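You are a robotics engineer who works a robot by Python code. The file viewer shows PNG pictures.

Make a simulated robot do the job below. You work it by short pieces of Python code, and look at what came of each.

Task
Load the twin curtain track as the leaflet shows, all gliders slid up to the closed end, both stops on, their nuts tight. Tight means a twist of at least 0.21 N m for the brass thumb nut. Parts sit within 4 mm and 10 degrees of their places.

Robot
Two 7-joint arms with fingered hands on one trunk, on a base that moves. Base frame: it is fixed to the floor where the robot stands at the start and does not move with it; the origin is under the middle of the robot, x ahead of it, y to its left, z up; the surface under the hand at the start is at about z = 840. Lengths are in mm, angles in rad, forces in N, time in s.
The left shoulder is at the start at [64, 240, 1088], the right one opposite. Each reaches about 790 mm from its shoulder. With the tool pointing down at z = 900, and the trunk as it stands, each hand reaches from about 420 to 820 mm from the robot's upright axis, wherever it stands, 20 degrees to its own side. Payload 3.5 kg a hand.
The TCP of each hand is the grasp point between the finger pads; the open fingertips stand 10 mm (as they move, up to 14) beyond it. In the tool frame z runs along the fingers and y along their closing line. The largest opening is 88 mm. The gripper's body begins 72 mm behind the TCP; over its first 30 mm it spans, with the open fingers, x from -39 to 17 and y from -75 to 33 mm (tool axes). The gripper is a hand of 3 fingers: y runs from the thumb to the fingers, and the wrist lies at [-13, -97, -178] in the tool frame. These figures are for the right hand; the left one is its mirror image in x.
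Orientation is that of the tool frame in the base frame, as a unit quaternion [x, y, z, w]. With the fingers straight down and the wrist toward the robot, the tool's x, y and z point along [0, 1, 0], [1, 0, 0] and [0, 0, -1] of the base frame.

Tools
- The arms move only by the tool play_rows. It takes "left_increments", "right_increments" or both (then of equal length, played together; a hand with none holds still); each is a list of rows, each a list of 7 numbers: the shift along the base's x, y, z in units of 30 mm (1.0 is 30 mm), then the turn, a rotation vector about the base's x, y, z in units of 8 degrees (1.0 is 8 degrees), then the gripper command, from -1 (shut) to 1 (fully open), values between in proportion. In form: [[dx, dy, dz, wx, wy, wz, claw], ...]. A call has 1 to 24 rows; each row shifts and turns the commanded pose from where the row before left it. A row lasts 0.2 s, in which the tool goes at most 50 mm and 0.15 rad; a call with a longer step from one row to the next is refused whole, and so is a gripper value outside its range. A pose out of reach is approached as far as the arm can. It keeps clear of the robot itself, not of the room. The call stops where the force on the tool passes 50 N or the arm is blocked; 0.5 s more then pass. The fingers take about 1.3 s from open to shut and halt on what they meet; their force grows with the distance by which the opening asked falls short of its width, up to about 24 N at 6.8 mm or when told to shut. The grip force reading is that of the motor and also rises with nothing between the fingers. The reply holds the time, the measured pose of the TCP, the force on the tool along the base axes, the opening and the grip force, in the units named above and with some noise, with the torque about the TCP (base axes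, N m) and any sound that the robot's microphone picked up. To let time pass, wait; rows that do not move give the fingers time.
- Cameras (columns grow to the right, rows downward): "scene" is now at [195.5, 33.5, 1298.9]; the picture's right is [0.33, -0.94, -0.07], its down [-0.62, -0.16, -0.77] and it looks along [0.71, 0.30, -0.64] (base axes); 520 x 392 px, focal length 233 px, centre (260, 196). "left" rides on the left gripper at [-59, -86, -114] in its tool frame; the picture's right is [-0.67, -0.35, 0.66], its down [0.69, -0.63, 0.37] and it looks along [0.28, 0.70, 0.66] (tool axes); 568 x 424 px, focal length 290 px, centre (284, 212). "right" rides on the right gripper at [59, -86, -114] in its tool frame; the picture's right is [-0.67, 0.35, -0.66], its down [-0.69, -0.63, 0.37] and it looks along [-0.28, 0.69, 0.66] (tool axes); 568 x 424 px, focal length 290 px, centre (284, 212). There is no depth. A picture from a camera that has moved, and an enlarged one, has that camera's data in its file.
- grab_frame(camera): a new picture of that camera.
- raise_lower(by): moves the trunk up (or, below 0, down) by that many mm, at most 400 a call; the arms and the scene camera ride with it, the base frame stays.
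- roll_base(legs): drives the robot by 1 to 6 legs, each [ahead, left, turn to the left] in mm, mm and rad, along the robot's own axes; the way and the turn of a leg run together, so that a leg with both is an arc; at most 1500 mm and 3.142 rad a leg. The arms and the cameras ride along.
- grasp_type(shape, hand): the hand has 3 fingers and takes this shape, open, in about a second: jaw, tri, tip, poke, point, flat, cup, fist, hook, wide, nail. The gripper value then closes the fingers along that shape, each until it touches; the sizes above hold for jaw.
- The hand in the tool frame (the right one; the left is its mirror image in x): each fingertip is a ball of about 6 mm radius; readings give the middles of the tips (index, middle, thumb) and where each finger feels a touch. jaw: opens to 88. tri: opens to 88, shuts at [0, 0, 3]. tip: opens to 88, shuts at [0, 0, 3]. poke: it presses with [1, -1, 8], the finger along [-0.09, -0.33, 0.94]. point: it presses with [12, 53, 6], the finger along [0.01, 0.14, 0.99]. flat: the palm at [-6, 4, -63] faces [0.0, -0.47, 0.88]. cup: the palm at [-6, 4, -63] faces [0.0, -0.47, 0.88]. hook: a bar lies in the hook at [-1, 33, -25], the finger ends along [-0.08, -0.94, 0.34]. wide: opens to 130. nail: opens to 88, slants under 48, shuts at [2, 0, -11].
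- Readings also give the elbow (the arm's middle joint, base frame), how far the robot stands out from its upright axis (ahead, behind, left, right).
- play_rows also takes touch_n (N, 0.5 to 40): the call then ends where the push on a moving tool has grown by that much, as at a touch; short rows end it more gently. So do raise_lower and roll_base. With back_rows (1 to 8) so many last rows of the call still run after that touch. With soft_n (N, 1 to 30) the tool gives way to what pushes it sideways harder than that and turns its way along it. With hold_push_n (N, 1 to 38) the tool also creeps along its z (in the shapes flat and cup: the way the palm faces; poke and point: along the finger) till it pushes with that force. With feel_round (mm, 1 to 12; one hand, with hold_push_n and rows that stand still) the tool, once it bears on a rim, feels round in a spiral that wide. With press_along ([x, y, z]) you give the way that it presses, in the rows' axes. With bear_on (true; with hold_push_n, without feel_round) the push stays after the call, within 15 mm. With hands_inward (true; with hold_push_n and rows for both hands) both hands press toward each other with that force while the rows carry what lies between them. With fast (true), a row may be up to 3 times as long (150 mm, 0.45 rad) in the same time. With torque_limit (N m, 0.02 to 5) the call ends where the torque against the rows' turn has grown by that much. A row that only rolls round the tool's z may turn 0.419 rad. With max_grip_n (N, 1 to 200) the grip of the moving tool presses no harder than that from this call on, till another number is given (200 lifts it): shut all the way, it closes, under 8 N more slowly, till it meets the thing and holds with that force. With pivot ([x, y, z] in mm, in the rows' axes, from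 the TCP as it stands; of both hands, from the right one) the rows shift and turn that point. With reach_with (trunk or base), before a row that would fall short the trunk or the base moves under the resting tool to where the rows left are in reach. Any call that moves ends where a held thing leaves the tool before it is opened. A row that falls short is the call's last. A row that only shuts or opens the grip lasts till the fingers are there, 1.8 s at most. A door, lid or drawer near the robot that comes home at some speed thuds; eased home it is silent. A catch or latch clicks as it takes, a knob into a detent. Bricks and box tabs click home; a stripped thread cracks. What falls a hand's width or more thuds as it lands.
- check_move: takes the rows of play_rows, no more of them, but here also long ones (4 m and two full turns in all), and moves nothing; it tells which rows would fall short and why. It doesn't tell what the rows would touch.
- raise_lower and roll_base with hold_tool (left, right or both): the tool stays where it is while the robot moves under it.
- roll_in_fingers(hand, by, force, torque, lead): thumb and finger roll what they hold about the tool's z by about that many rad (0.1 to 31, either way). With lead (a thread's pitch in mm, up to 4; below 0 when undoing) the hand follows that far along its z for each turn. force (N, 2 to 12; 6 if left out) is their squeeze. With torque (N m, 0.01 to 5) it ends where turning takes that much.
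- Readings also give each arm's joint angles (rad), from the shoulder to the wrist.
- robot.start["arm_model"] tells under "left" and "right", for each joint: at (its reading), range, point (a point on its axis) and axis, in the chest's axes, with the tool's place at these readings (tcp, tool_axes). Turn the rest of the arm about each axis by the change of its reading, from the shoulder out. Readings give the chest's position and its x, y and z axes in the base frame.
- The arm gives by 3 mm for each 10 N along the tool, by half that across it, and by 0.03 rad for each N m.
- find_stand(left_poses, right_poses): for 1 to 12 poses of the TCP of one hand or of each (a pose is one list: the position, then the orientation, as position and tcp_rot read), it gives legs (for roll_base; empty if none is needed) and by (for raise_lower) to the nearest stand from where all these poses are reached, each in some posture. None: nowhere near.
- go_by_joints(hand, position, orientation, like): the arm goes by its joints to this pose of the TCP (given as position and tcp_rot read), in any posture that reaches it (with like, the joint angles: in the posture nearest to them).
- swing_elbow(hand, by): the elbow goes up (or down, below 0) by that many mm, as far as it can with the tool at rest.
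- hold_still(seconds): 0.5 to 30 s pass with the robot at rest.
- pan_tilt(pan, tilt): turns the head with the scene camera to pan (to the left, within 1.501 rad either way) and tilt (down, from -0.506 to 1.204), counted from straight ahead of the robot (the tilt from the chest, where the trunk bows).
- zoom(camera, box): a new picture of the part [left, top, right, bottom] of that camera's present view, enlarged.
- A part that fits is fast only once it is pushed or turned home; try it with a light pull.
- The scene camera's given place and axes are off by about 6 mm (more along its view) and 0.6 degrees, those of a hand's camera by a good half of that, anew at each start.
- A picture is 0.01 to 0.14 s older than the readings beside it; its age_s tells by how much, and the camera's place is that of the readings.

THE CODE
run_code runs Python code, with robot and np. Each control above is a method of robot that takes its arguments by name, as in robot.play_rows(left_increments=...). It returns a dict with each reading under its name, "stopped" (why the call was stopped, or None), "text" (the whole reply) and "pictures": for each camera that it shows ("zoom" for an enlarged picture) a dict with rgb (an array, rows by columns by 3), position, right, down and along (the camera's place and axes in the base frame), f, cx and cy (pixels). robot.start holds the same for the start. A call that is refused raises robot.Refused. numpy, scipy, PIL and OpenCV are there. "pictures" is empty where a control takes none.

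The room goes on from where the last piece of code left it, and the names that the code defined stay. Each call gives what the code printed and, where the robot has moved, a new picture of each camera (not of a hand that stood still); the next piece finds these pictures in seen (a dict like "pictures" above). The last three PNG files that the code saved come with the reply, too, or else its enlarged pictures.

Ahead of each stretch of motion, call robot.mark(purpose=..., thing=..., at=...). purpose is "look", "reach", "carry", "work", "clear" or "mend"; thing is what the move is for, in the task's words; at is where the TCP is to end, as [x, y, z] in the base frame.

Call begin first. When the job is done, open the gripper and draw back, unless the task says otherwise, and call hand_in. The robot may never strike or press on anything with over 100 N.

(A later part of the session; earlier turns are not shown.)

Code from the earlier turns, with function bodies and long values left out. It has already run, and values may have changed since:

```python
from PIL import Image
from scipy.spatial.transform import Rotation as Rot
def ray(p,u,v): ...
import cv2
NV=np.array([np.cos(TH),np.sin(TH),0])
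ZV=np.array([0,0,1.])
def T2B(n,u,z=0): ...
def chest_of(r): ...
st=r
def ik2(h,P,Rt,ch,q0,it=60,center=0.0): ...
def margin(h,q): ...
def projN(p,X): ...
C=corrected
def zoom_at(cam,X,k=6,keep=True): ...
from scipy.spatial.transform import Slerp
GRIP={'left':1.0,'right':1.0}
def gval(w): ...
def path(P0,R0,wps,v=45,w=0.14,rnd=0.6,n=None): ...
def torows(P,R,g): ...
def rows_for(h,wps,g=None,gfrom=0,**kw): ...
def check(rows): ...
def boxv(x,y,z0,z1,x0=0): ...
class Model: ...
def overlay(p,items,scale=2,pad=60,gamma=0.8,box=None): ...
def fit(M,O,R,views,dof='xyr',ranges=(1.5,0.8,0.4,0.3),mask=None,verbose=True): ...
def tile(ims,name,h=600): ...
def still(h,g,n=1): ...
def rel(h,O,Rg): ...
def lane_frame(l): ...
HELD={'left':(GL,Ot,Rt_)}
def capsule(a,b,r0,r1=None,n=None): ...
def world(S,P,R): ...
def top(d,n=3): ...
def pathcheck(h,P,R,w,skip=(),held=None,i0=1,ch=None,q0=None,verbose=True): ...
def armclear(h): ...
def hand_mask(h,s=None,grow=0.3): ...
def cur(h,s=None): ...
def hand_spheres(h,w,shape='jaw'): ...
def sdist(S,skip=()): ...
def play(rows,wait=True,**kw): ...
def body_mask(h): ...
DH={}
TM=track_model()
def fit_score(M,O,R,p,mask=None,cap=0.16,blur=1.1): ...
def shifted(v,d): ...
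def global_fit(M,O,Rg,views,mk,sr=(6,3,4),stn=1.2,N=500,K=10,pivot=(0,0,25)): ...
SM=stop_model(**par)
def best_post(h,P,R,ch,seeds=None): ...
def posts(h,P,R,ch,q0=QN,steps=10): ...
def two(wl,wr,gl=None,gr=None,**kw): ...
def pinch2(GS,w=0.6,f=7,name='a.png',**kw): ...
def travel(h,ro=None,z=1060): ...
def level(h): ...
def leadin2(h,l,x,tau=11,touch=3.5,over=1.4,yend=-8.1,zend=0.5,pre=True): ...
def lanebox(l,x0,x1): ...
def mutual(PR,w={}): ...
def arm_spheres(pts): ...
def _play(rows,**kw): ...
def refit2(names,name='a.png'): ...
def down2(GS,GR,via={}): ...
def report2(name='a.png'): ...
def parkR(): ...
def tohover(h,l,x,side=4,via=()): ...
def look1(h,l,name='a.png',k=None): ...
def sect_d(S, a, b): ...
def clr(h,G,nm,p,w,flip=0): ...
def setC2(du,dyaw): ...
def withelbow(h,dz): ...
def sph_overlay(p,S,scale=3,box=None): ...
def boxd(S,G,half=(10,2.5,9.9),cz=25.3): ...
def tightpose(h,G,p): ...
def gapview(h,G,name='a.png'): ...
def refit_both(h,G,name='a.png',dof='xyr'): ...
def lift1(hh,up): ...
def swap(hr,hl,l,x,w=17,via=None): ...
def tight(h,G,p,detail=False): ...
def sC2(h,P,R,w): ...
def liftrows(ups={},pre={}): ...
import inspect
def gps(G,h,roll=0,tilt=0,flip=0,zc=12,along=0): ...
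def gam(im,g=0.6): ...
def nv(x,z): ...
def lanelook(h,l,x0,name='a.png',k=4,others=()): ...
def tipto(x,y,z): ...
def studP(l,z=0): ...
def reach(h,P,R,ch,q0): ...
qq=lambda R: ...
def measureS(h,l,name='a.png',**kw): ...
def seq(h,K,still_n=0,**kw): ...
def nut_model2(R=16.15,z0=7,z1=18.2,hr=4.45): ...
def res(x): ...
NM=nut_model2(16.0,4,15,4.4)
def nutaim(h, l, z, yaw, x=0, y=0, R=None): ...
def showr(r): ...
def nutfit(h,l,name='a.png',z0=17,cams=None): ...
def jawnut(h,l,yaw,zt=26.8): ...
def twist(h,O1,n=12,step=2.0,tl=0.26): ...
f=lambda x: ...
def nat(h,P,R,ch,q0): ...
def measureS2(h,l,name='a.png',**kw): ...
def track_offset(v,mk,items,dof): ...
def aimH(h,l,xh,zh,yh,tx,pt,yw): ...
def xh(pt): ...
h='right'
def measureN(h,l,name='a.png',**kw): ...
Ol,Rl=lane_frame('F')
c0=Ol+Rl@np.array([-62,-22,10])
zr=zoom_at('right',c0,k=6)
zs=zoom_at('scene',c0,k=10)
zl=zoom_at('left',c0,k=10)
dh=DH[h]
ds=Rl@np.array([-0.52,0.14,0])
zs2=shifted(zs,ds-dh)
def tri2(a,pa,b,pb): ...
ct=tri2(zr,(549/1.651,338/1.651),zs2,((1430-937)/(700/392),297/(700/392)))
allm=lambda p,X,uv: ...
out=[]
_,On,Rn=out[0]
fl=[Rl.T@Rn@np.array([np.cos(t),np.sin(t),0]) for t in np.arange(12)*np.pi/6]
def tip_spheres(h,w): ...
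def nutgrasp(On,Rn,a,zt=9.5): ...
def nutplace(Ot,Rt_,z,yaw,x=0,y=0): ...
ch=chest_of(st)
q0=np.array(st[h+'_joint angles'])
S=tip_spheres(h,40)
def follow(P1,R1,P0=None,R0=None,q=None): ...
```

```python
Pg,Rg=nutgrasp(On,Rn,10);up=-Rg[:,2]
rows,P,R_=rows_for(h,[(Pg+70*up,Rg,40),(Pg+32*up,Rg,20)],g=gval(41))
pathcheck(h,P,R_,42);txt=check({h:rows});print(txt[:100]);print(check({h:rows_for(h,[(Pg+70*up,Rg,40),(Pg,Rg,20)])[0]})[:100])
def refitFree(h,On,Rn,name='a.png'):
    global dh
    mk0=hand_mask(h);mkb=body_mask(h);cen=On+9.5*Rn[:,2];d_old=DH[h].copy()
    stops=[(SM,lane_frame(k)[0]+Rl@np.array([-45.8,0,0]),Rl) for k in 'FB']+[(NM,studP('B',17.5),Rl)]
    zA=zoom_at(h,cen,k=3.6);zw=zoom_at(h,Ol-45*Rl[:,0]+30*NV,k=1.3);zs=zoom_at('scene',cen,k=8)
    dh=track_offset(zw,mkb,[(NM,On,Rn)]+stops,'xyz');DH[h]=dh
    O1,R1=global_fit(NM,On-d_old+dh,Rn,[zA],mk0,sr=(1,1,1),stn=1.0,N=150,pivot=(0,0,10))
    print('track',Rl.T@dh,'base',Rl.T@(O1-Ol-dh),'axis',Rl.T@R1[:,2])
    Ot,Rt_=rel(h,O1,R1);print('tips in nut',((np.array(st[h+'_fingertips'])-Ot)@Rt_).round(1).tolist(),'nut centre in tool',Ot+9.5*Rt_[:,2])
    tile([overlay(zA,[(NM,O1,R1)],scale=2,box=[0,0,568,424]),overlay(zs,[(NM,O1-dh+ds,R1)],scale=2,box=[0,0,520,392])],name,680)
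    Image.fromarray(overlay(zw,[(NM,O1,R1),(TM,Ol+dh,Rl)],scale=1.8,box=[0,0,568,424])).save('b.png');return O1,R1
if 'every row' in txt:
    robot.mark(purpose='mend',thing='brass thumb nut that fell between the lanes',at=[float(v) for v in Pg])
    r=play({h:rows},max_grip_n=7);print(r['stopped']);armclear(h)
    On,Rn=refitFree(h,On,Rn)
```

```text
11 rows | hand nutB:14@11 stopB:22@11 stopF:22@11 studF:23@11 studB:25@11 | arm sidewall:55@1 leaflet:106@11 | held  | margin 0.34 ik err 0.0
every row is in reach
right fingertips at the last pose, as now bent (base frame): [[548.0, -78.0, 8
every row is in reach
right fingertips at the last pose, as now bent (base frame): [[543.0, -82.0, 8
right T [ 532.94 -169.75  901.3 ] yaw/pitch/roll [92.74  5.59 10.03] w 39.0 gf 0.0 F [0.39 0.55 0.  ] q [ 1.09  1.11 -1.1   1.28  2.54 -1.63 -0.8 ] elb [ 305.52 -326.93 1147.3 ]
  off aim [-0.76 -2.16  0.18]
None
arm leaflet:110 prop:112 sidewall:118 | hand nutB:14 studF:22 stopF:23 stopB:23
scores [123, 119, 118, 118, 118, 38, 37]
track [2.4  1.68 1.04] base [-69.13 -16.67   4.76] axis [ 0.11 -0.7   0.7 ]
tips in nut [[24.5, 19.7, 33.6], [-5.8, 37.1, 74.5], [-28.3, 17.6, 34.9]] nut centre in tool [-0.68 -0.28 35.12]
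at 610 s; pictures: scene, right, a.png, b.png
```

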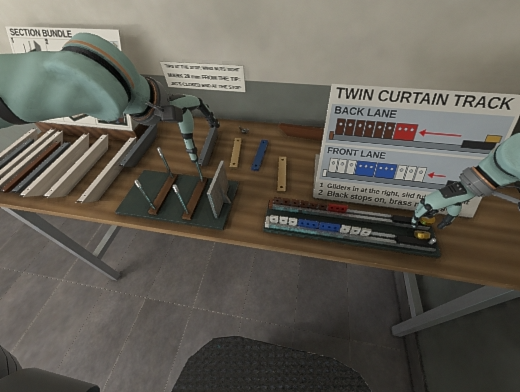

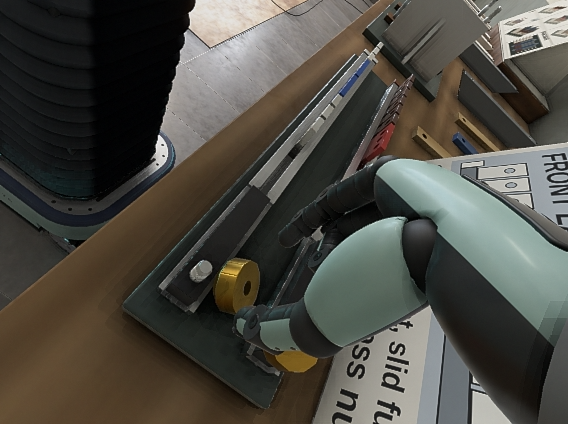

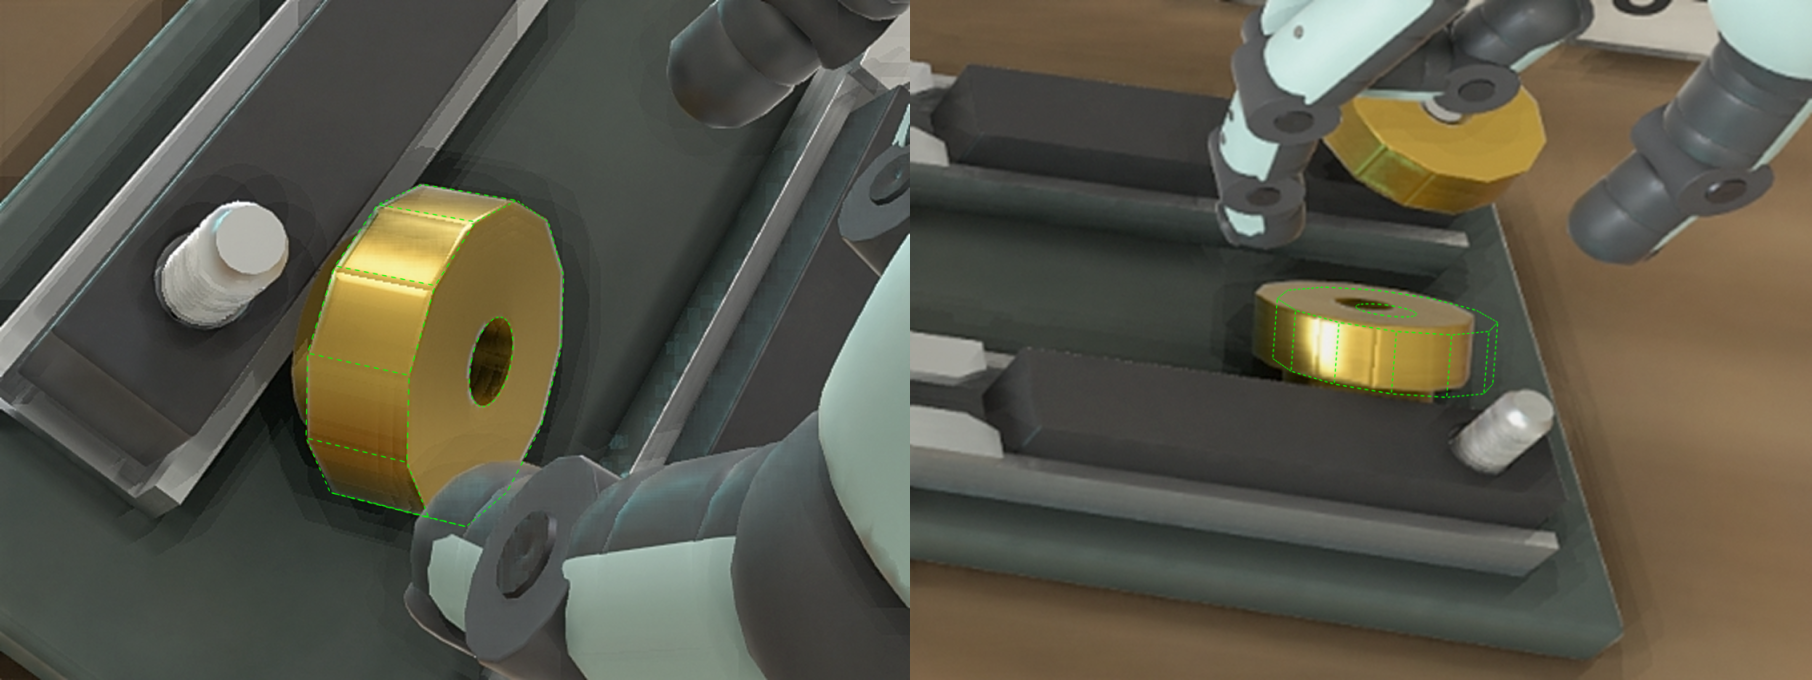

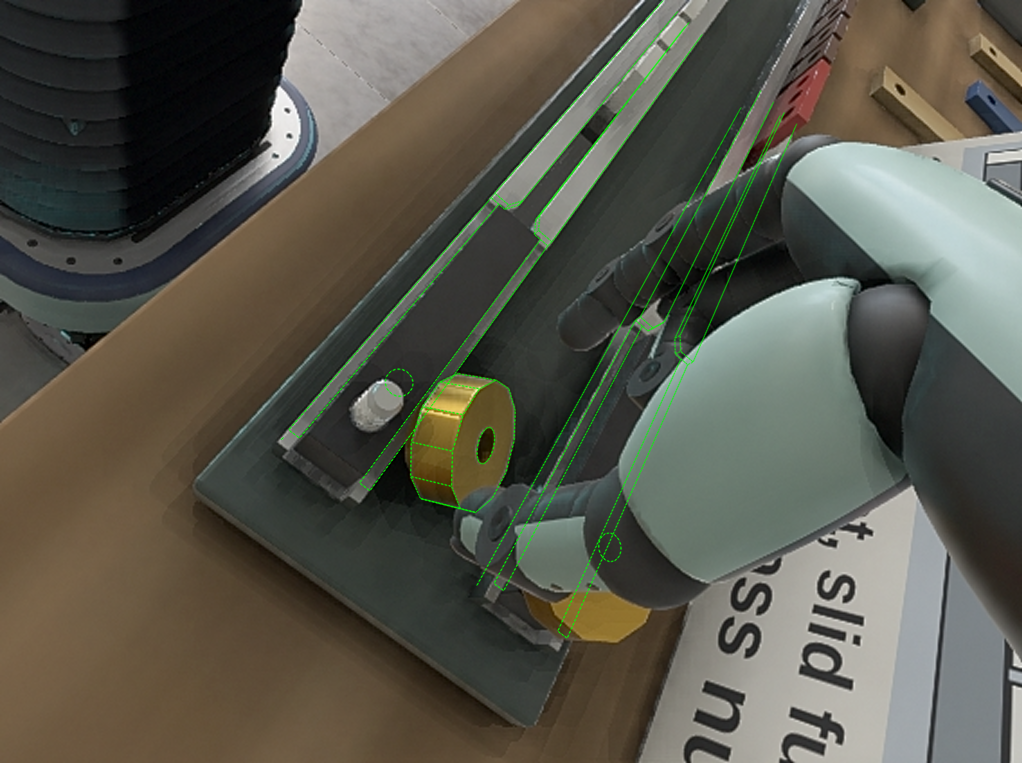

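```python
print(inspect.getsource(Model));print(type(TM),[k for k in TM.__dict__]);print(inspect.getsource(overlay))
```

```text
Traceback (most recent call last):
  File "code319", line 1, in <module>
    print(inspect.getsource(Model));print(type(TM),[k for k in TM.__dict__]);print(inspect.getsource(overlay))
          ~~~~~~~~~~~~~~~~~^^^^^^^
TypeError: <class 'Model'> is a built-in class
at 610 s; pictures: none, as the robot has not moved
```

```python
import copy
TM2=copy.copy(TM);TM2.parts=list(TM.parts)
a_=np.arange(12)*np.pi/6
occ=Model([boxv(42,8,0,17)+[-45.8,0,0],boxv(42,8,0,17)+[-45.8,-60,0],np.array([[16*np.cos(t)-75.8,16*np.sin(t)-60,z] for t in a_ for z in(21.5,32.3)])])
TM2.parts+=occ.parts
top_=(occ.P[:,2]>16.9)&(occ.P[:,2]<17.1)&(np.abs(occ.D[:,0])>0.9)
cross=np.abs(TM.D[:,0])<0.9;studs=TM.P[:,2]>32
TM2.P=np.vstack([TM.P,occ.P[top_]]+[TM.P[cross]]*2+[TM.P[studs]]*4);TM2.D=np.vstack([TM.D,occ.D[top_]]+[TM.D[cross]]*2+[TM.D[studs]]*4)
keep=TM2.P[:,0]<55;TM2.P=TM2.P[keep];TM2.D=TM2.D[keep]
def track2(v,mk,items,dof='xyz'):
    Ol,Rl=lane_frame('F');H,W_=v['rgb'].shape[:2];img=np.zeros((H,W_),np.uint8)
    for M,O,R in items:cv2.fillConvexPoly(img,cv2.convexHull(projN(C(v),M.P@R.T+O)[0].astype(np.float32)).astype(np.int32),1)
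    img=cv2.dilate(img,np.ones((11,11),np.uint8))
    def m(p,X,uv):return mk(p,X,uv)&(uv[:,0]>2)&(uv[:,1]>2)&(uv[:,0]<W_-2)&(uv[:,1]<H-2)&(img[np.clip(uv[:,1].astype(int),0,H-1),np.clip(uv[:,0].astype(int),0,W_-1)]==0)
    out=[]
    for d in([(a,b,c) for a in(-3,-1.5,0,1.5,3) for b in(-1,1.2) for c in(-0.5,1.2)] if v['cam']!='scene' else[(0,0,0),(1,0,0),(-1,0,0)]):
        O2,R2=fit(TM2,Ol+Rl@np.array(d,float),Rl,[v],dof=dof,ranges=(1.0,0.6,0.35),mask=m,verbose=False)
        if np.linalg.norm(O2-Ol)<6:out.append((fit_score(TM2,O2,R2,v,m),O2-Ol))
    return max(out,key=lambda a:a[0])[1] if out else np.zeros(3)
def seeN(h,O,Rg,name='a.png',sr=(1,1,1),stn=1.0,k=3.4):
    mk0=hand_mask(h);mkb=body_mask(h);cen=O+9.5*Rg[:,2];mid=(2*cen+Ol+Rl@np.array([-75.8,0,25]))/3
    zA=zoom_at(h,mid,k=k);zw=zoom_at(h,Ol-55*Rl[:,0]+22*NV,k=1.45);zs=zoom_at('scene',mid,k=7)
    O1,R1=global_fit(NM,O,Rg,[zA],mk0,sr=sr,stn=stn,N=200,pivot=(0,0,10))
    dh=track2(zw,mkb,[(NM,O1,R1)]);ds=track2(zs,mkb,[(NM,O1-dh,R1)],[0,1]);DH[h]=dh
    pos=Rl.T@(O1-Ol-dh)+[75.8,0,0];ax=Rl.T@R1[:,2]
    print('track',Rl.T@dh,Rl.T@ds,'| nut base from stud foot',pos,'axis',ax.round(3))
    Ot,Rt_=rel(h,O1,R1);print('nut centre in tool',Ot+9.5*Rt_[:,2],'tips in nut',((np.array(st[h+'_fingertips'])-Ot)@Rt_).round(1).tolist())
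    tile([overlay(zA,[(NM,O1,R1),(TM2,Ol+dh,Rl)],scale=2,box=[0,0,568,424]),overlay(zs,[(NM,O1-dh+ds,R1),(TM2,Ol+ds,Rl)],scale=2,box=[0,0,520,392])],name,680)
    Image.fromarray(overlay(zw,[(NM,O1,R1),(TM2,Ol+dh,Rl)],scale=1.8,box=[0,0,568,424])).save('b.png');return O1,R1
On,Rn=seeN(h,On,Rn)
```

```text
scores [122, 122, 122, 122, 122, 122, 122]
track [-1.19  1.79  0.94] [-0.48 -0.09  0.  ] | nut base from stud foot [ 10.27 -16.77   4.84] axis [ 0.11 -0.7   0.7 ]
nut centre in tool [-0.67 -0.27 35.12] tips in nut [[24.5, 19.6, 33.6], [-5.8, 37.1, 74.5], [-28.3, 17.5, 34.9]]
at 610 s; pictures: a.png, b.png
```

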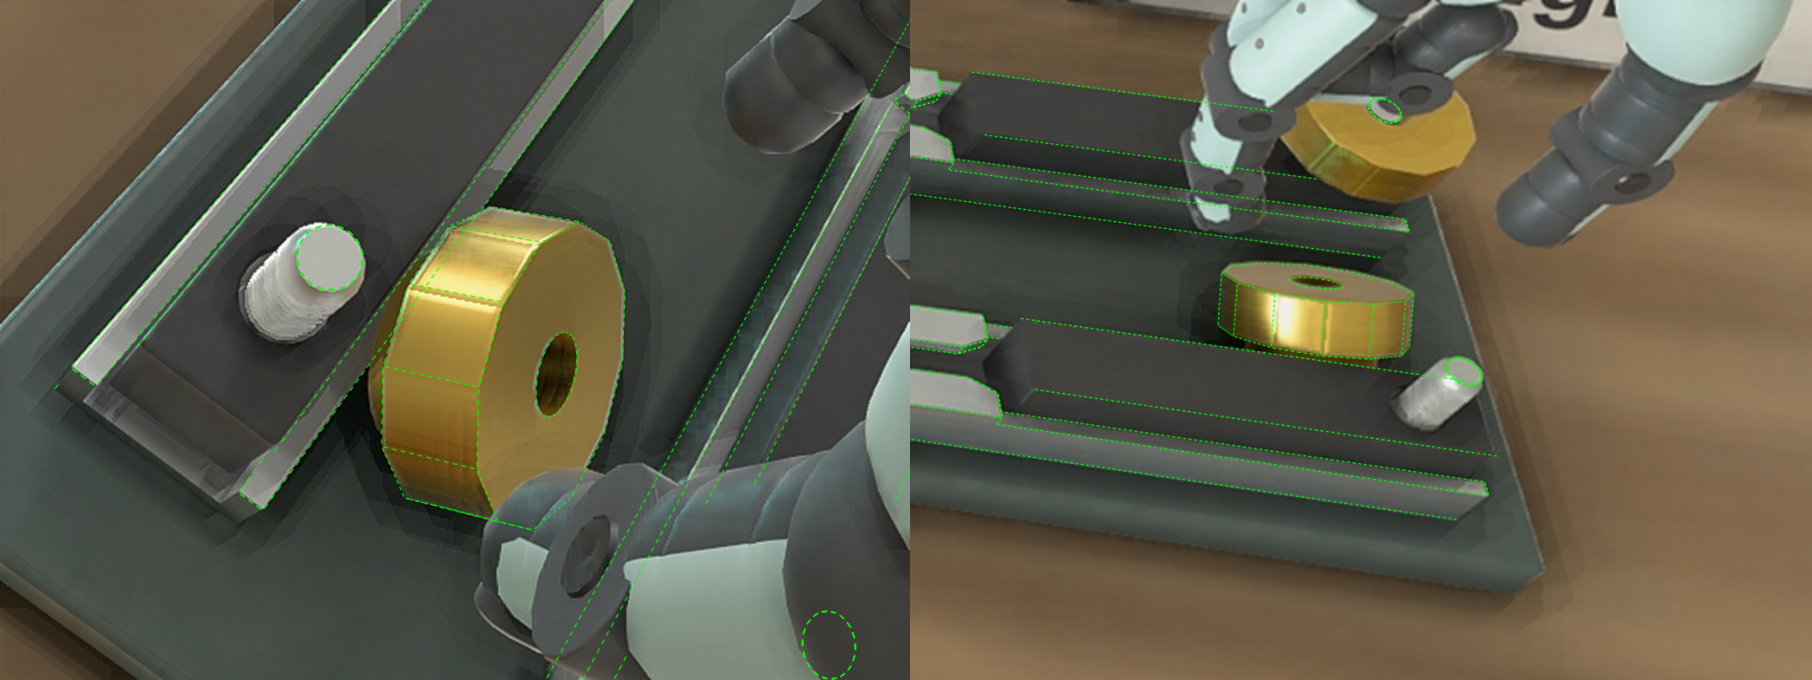

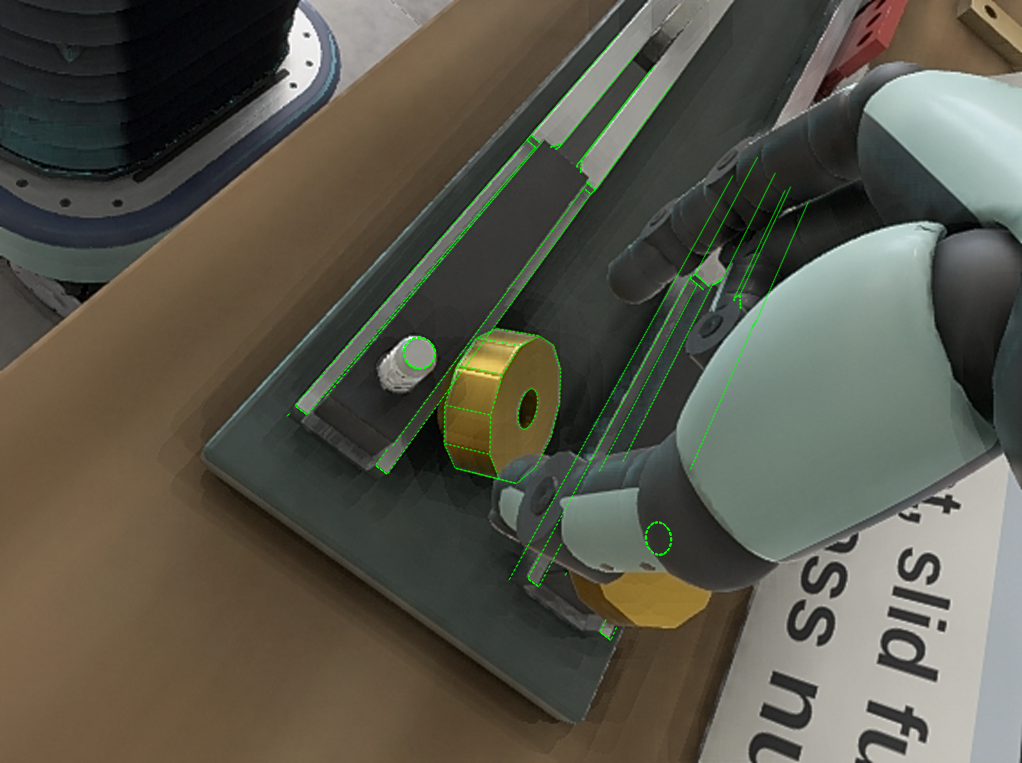

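```python
Pg,Rg=nutgrasp(On,Rn,10);Pg=On+9.5*Rn[:,2]-Rg@np.array([0.3,-0.6,2.7]);up=-Rg[:,2]
print(top(sdist(world(tip_spheres(h,40),Pg-DH[h],Rg)),4))
rows,P,R_=rows_for(h,[(Pg+15*up,Rg,11),(Pg,Rg,8)],rnd=0.3)
r=play({h:rows},touch_n=2.5);print(r['stopped'],st[h+'_fingertips'])
On,Rn=seeN(h,On,Rn)
```

```text
trackF:5 stopF:9 nutB:10 studF:16
right T [ 525.93 -171.92  868.7 ] yaw/pitch/roll [90.92  8.64  9.84] w 39.0 gf 0.1 F [ 0.35 -0.36  0.3 ] q [ 1.04  1.09 -1.11  1.3   2.43 -1.54 -0.8 ] elb [ 304.84 -325.41 1132.3 ]
  off aim [ 0.01  1.67 -0.99]
None [[0.5, 25.7, 5.3], [-7.2, -2.9, -39.6], [0.5, -27.1, 3.0]]
scores [97, 97, 97, 97, 97, 97, 97]
track [-0.58  1.05  0.39] [-0.53  0.02  0.  ] | nut base from stud foot [ 10.5  -16.83   4.64] axis [ 0.11 -0.7   0.7 ]
nut centre in tool [-0.39 -1.48  2.45] tips in nut [[27.2, -0.9, 6.5], [-1.2, 18.4, 47.9], [-25.6, 0.4, 8.7]]
at 612 s; pictures: scene, right, a.png, b.png
```

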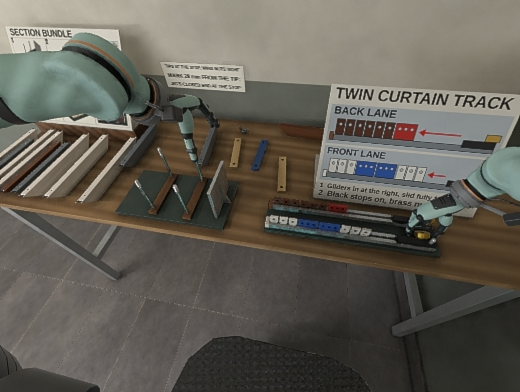

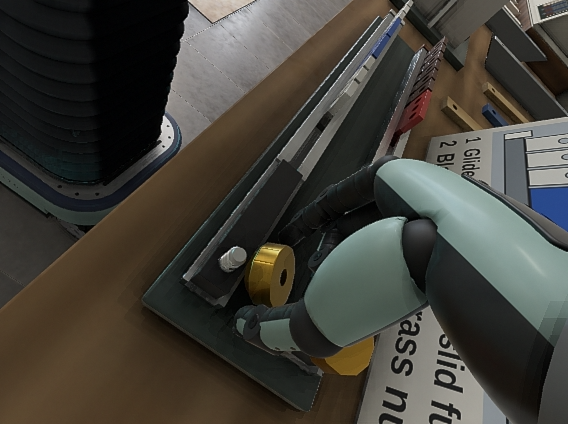

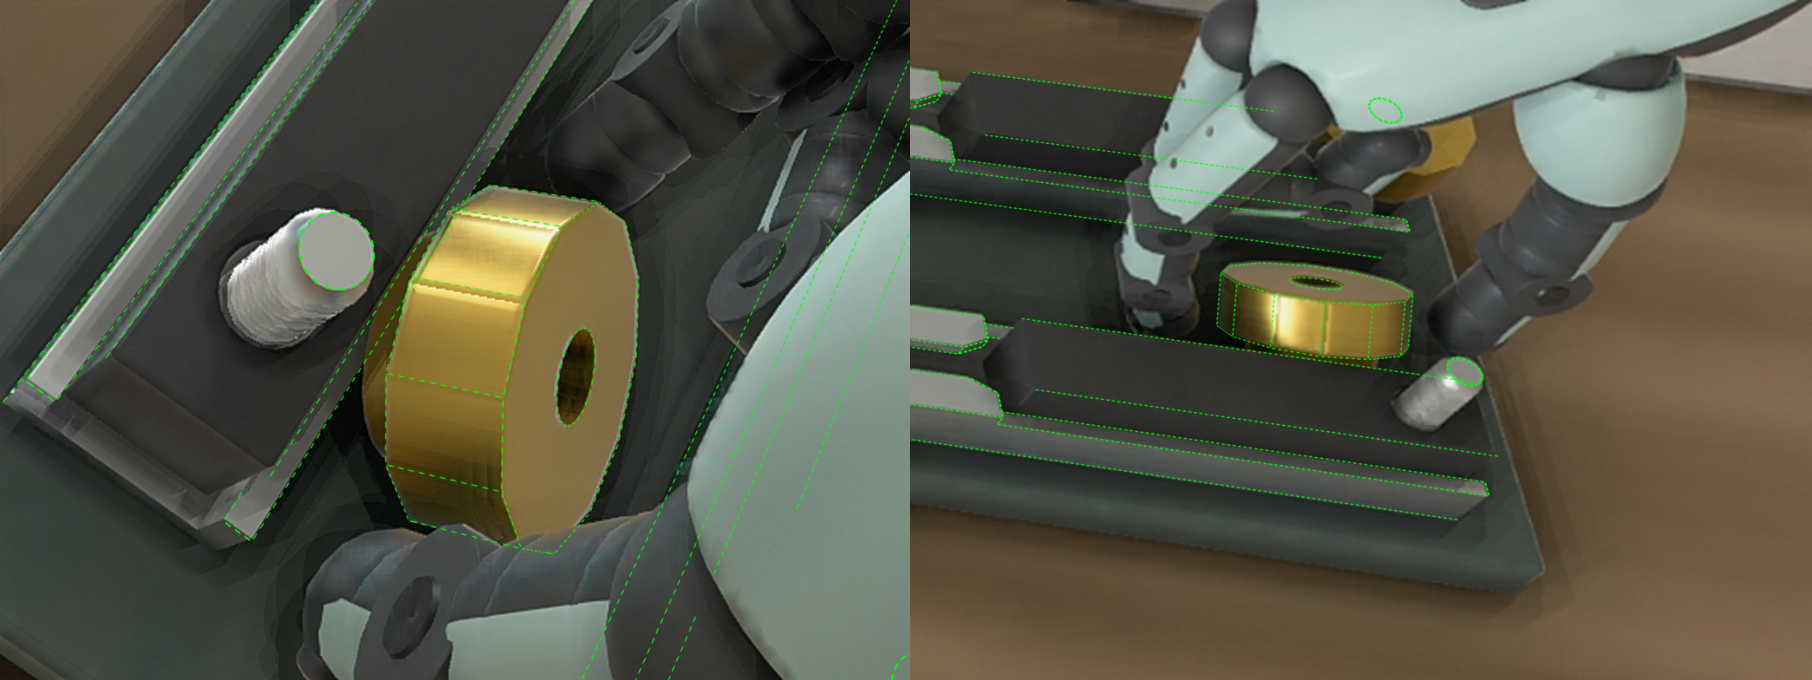

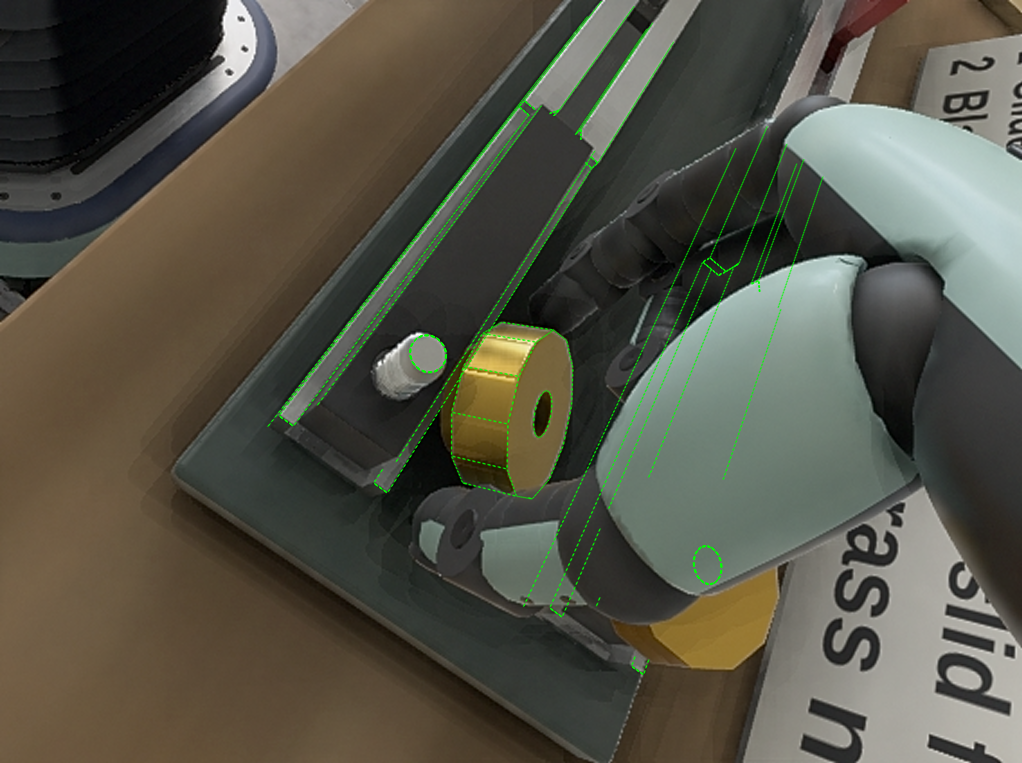

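```python
P0,R0=cur(h);Ot,Rt_=rel(h,On,Rn);cc=Ot+9.5*Rt_[:,2];d=R0@(cc-np.array([0.4,-0.9,2.9]))
rows=torows(np.array([P0,P0+d]),Rot.from_matrix([R0]*2),GRIP[h])+still(h,gval(18))+still(h,gval(18),3)
r=play({h:rows},max_grip_n=7);print(r['stopped'],st[h+'_fingertips'],st.get(h+'_touch'))
On,Rn=seeN(h,On,Rn,sr=(2,2,2));HELD[h]=(NM,)+rel(h,On,Rn)
```

```text
right T [ 528.57 -172.52  870.  ] yaw/pitch/roll [90.92  8.64  9.84] w 26.8 gf 7.2 F [-0.43 -0.84 -0.7 ] q [ 1.05  1.09 -1.11  1.29  2.43 -1.55 -0.8 ] elb [ 304.84 -325.41 1132.3 ]
  off aim [-0.   -0.79  0.69]
None [[-0.8, 18.6, 3.1], [-7.5, -2.6, -46.8], [-0.4, -21.2, 1.8]] [[1.2, 15.2, 4.0], None, [-0.9, -17.1, 2.8]]
scores [85, 80, 80, 79, 78, 78, 77]
track [-1.43  1.22  1.13] [-0.56 -0.03  0.  ] | nut base from stud foot [  9.43 -17.44   4.26] axis [ 0.12 -0.69  0.71]
nut centre in tool [-0.05 -1.87  3.26] tips in nut [[20.1, -3.8, 10.2], [2.3, 21.9, 55.1], [-19.0, 3.6, 10.7]]
at 614 s; pictures: scene, right, a.png, b.png
```

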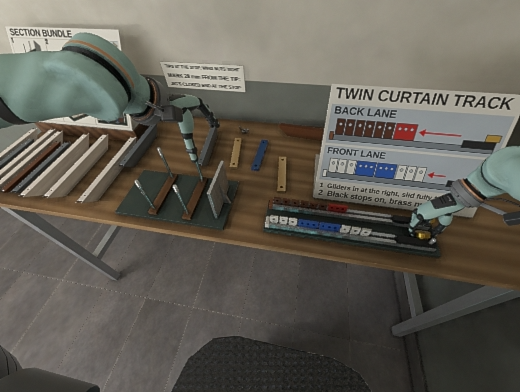

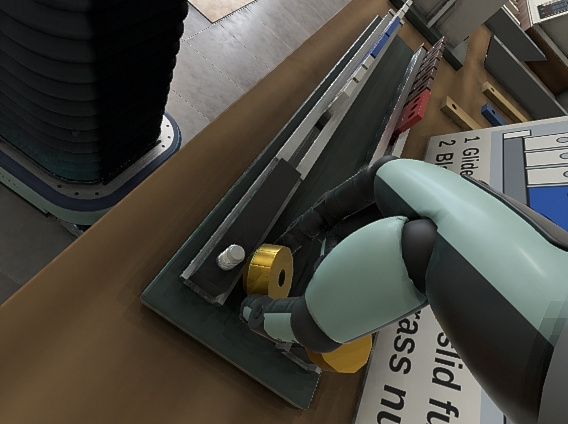

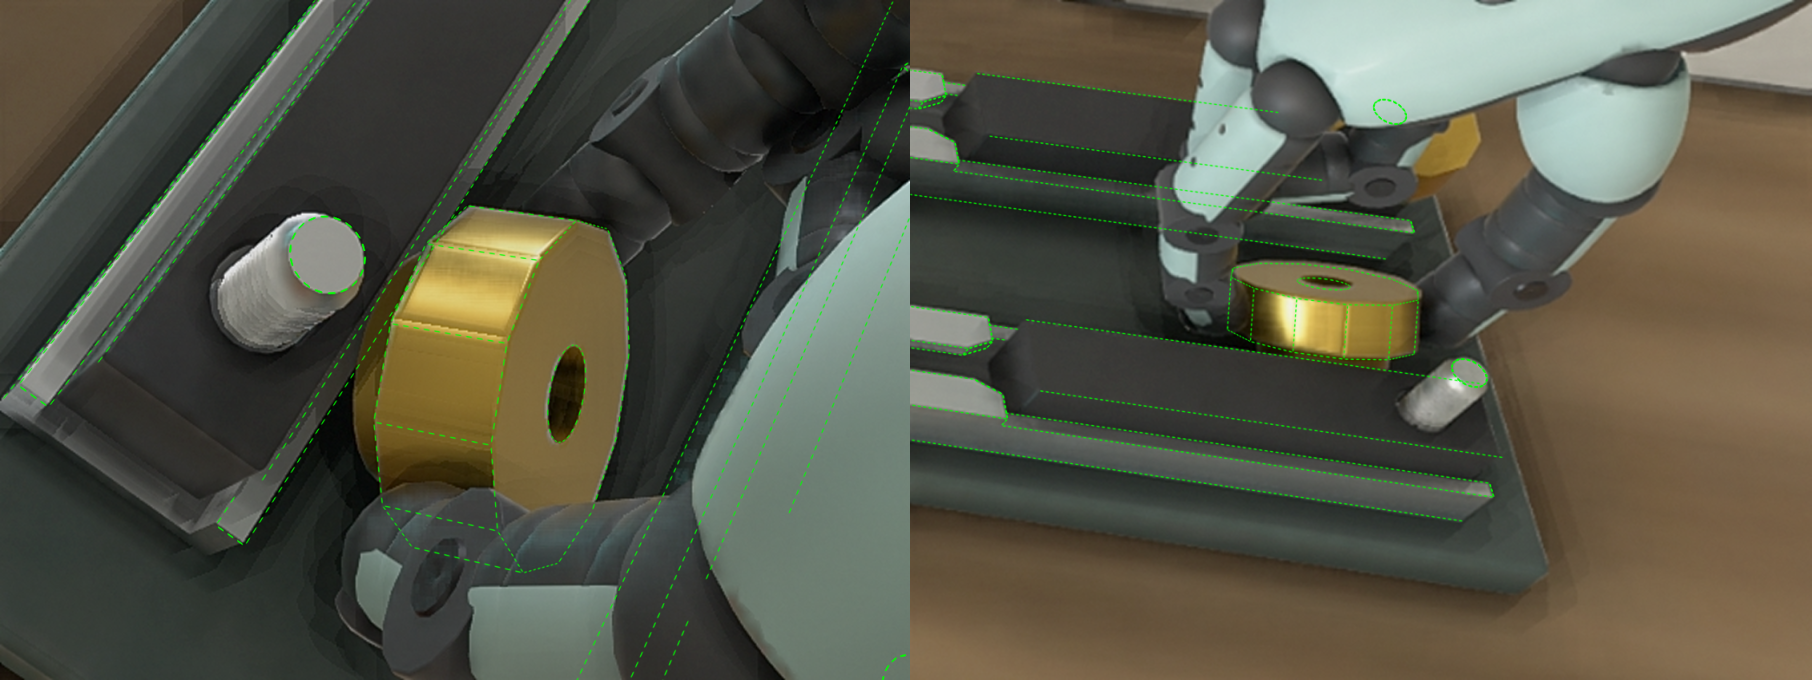

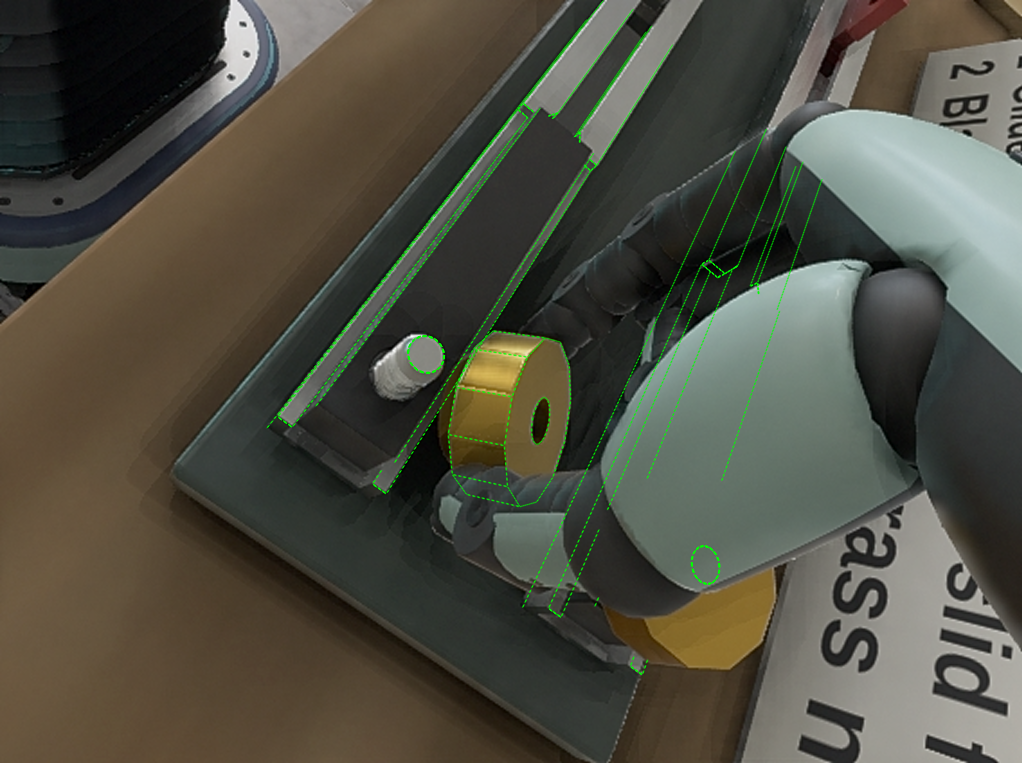

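```python
M_,Ot,Rt_=HELD[h];P0,R0=cur(h);YP=58
Ph,Rh=nutplace(Ot,Rt_,41.5,YP);sl=Slerp([0,1],Rot.from_matrix([R0,Rh]))
Rm=sl(0.55).as_matrix();Om=Ol+DH[h]+Rl@np.array([-68,-16,40])
W=[(P0+Rl@np.array([0,-2,10]),R0,9),(Om-Rm@Ot,Rm,14),(Ph+2*ZV,sl(0.9).as_matrix(),12),(Ph,Rh,8)]
rows,P,R_=rows_for(h,W,rnd=0.3)
NC=Model([np.array([[R*np.cos(t),R*np.sin(t),z] for t in a_ for R,z in((11.5,0),(16,4),(16,15))])])
for i in range(1,len(P)):
    Ri=R_[i].as_matrix();print(i,top(sdist(world(tip_spheres(h,27),P[i]-DH[h],Ri)),2),'|',top(sdist(world(np.c_[NC.P[::3]@Rt_.T+Ot,np.zeros(len(NC.P[::3]))],P[i]-DH[h],Ri)),2))
pathcheck(h,P,R_,27);txt=check({h:rows});print(txt[:100]);print(check({h:rows_for(h,W+[nutplace(Ot,Rt_,21,YP)])[0]})[:100])
```

```text
1 trackF:7 nutB:10 | trackF:2 stopF:3
2 trackF:11 nutB:11 | nutB:4 stopF:7
3 studF:12 nutB:15 | nutB:4 studF:5
4 studF:10 nutB:17 | studF:5 nutB:6
5 studF:13 nutB:19 | studF:9 nutB:11
6 studF:14 nutB:23 | studF:10 nutB:17
7 studF:15 nutB:28 | studF:10 stopF:24
8 studF:17 stopF:29 | studF:11 stopF:25
9 studF:15 stopF:27 | studF:10 stopF:25
9 rows | hand trackF:-0@1 stopF:5@1 trackB:8@1 nutB:10@4 studF:10@4 | arm sidewall:45@9 leaflet:100@1 | held  | margin 0.35 ik err 0.0
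every row is in reach
right fingertips at the last pose, as now bent (base frame): [[534.0, -89.0, 9
every row is in reach
right fingertips at the last pose, as now bent (base frame): [[534.0, -89.0, 8
at 614 s; pictures: scene
```

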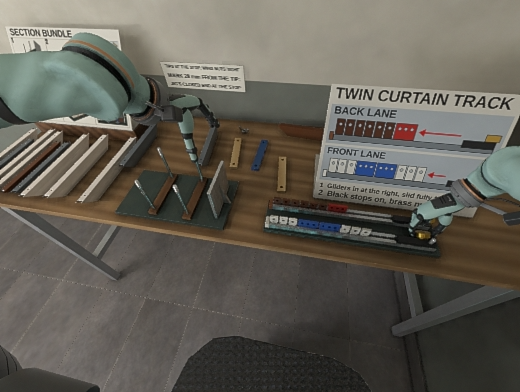

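```python
Om=Ol+DH[h]+Rl@np.array([-58,-16,40])
W=[(P0+Rl@np.array([3,-1.5,10]),R0,9),(Om-Rm@Ot,Rm,14),(Ph+2*ZV,sl(0.9).as_matrix(),13),(Ph,Rh,8)]
rows,P,R_=rows_for(h,W,rnd=0.3);mn=99
for i in range(2,len(P)):
    Ri=R_[i].as_matrix();mn=min(mn,min(sdist(world(tip_spheres(h,27),P[i]-DH[h],Ri)).values()),min(sdist(world(np.c_[NC.P[::3]@Rt_.T+Ot,np.zeros(len(NC.P[::3]))],P[i]-DH[h],Ri)).values()))
txt=check({h:rows});print(mn,len(rows),txt[:30])
if 'every row' in txt and mn>4:
    robot.mark(purpose='carry',thing='brass thumb nut',at=[float(v) for v in nutplace(Ot,Rt_,22,YP)[0]])
    r=play({h:rows},wait=False);print(r['stopped'],st[h+'_fingertips'],st.get(h+'_touch'))
    P1,R1=cur(h);On,Rn=seeN(h,P1+R1@Ot,R1@Rt_,sr=(4,4,6));HELD[h]=(NM,)+rel(h,On,Rn)
```

```text
4.115536082481697 9 every row is in reach
right fi
right T [ 502.71 -182.83  910.4 ] yaw/pitch/roll [ 57.66  -0.47 -33.99] w 26.9 gf 7.3 F [-0.17  0.23  0.3 ] q [ 0.53  1.51 -0.84  2.19  0.75 -0.64  0.27] elb [ 172.73 -398.65 1165.4 ]
None [[-0.8, 18.6, 3.1], [-6.5, -1.2, -48.7], [1.2, -21.4, 2.2]] [[1.5, 14.7, 2.3], None, [0.5, -15.8, 3.0]]
scores [78, 78, 73, 72, 71, 71, 71]
track [-0.56  1.81 -0.96] [-0.33  0.03  0.  ] | nut base from stud foot [-0.63  1.23 42.94] axis [-0.04 -0.02  1.  ]
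nut centre in tool [ 1.28 -3.04  3.48] tips in nut [[21.0, -5.6, 10.8], [6.9, 23.7, 56.2], [-17.9, 4.2, 10.7]]
at 616 s; pictures: scene, right, a.png, b.png
```

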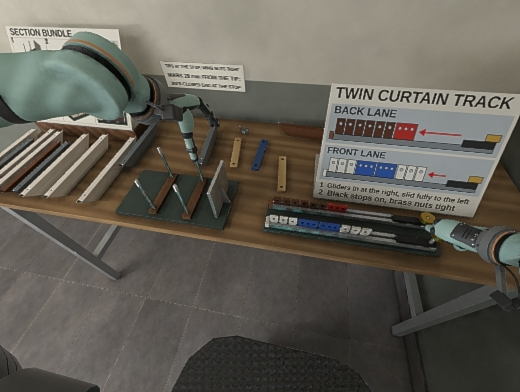

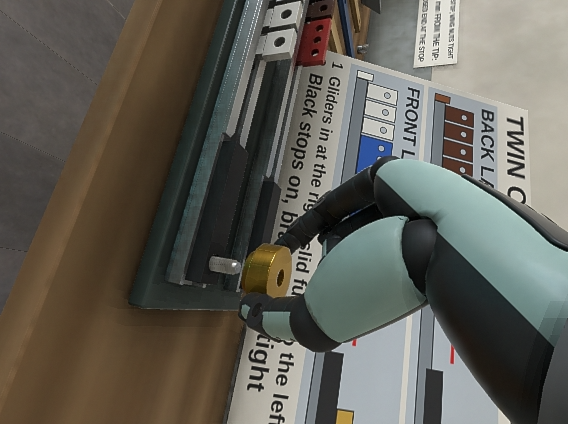

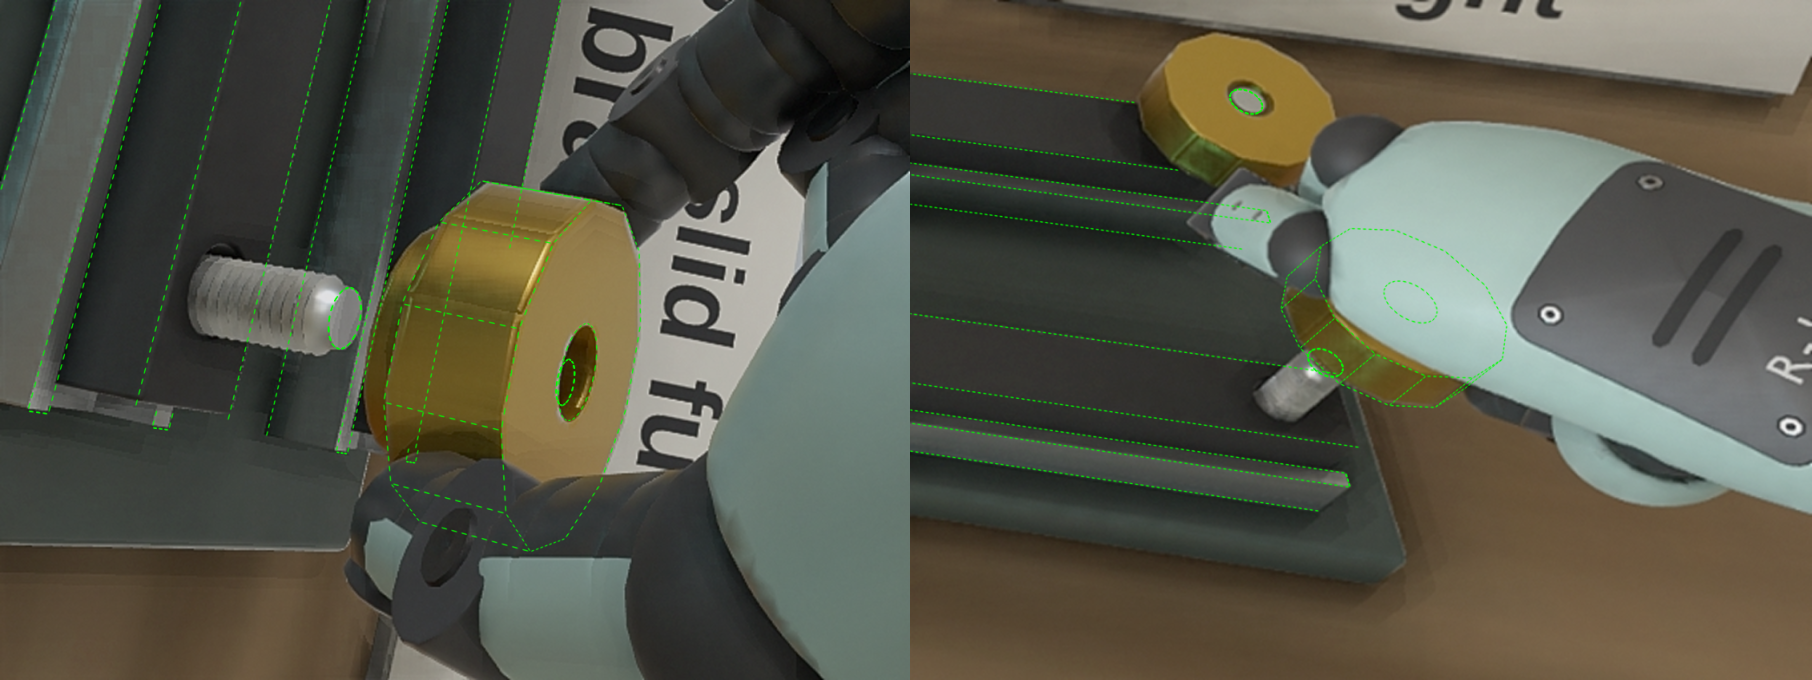

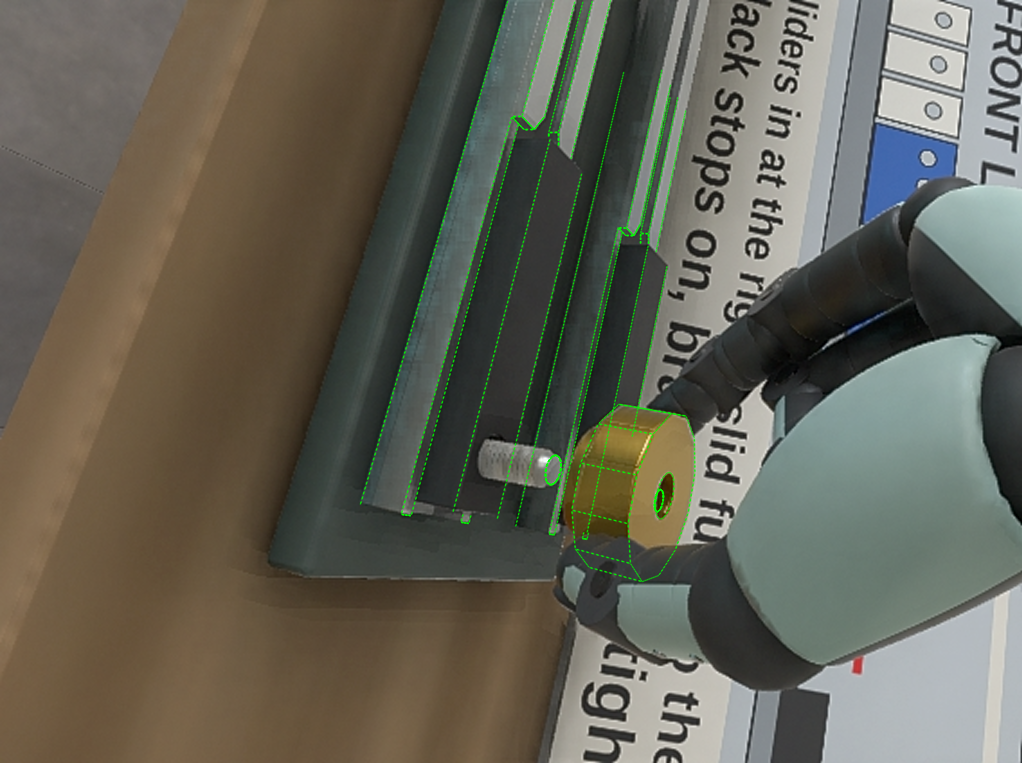

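```python
M_,Ot2,Rt2=HELD[h];Ot2=Ot2+np.array([-0.5,0.55,0.0]);HELD[h]=(NM,Ot2,Rt2)
r=seq(h,[nutplace(Ot2,Rt2,z,YP) for z in(38,35,32.5,30.5,28,25.5,23.3,21.5)],1,touch_n=2.5,wait=False);print(r['stopped'],st[h+'_fingertips'],st.get(h+'_touch'))
P1,R1=cur(h);On,Rn=seeN(h,P1+R1@Ot2,R1@Rt2,sr=(3,3,5));HELD[h]=(NM,)+rel(h,On,Rn)
```

```text
STOPPED: stopped in row 9 (right hand): the force on the tool changed by as much as was asked; the commanded pose now lies on the row's line, as far along as the tool got
right T [ 502.56 -182.5   888.8 ] yaw/pitch/roll [ 58.2    0.79 -36.44] w 24.0 gf 7.1 F [-0.69  0.11 -0.1 ] q [ 0.48  1.45 -0.83  2.16  0.64 -0.68  0.28] elb [ 171.09 -396.17 1143.1 ]
stopped in row 9 (right hand): the force on the tool changed by as much as was asked; the commanded pose now lies on the row's line, as far along as the tool got [[-0.8, 18.6, 3.1], [-6.5, -1.2, -48.7], [-0.1, -20.1, 3.8]] [[1.0, 14.7, 2.4], None, [0.1, -16.1, 3.0]]
scores [61, 52, 52, 52, 51, 51, 51]
track [-1.88  2.33  1.7 ] [-0.74  0.04  0.  ] | nut base from stud foot [ 0.65 -1.14 21.48] axis [-0.01 -0.    1.  ]
nut centre in tool [-1.45 -2.13  2.13] tips in nut [[20.3, -4.0, 8.0], [6.6, 25.6, 53.2], [-17.7, 3.5, 7.7]]
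at 619 s; pictures: scene, right, a.png, b.png
```

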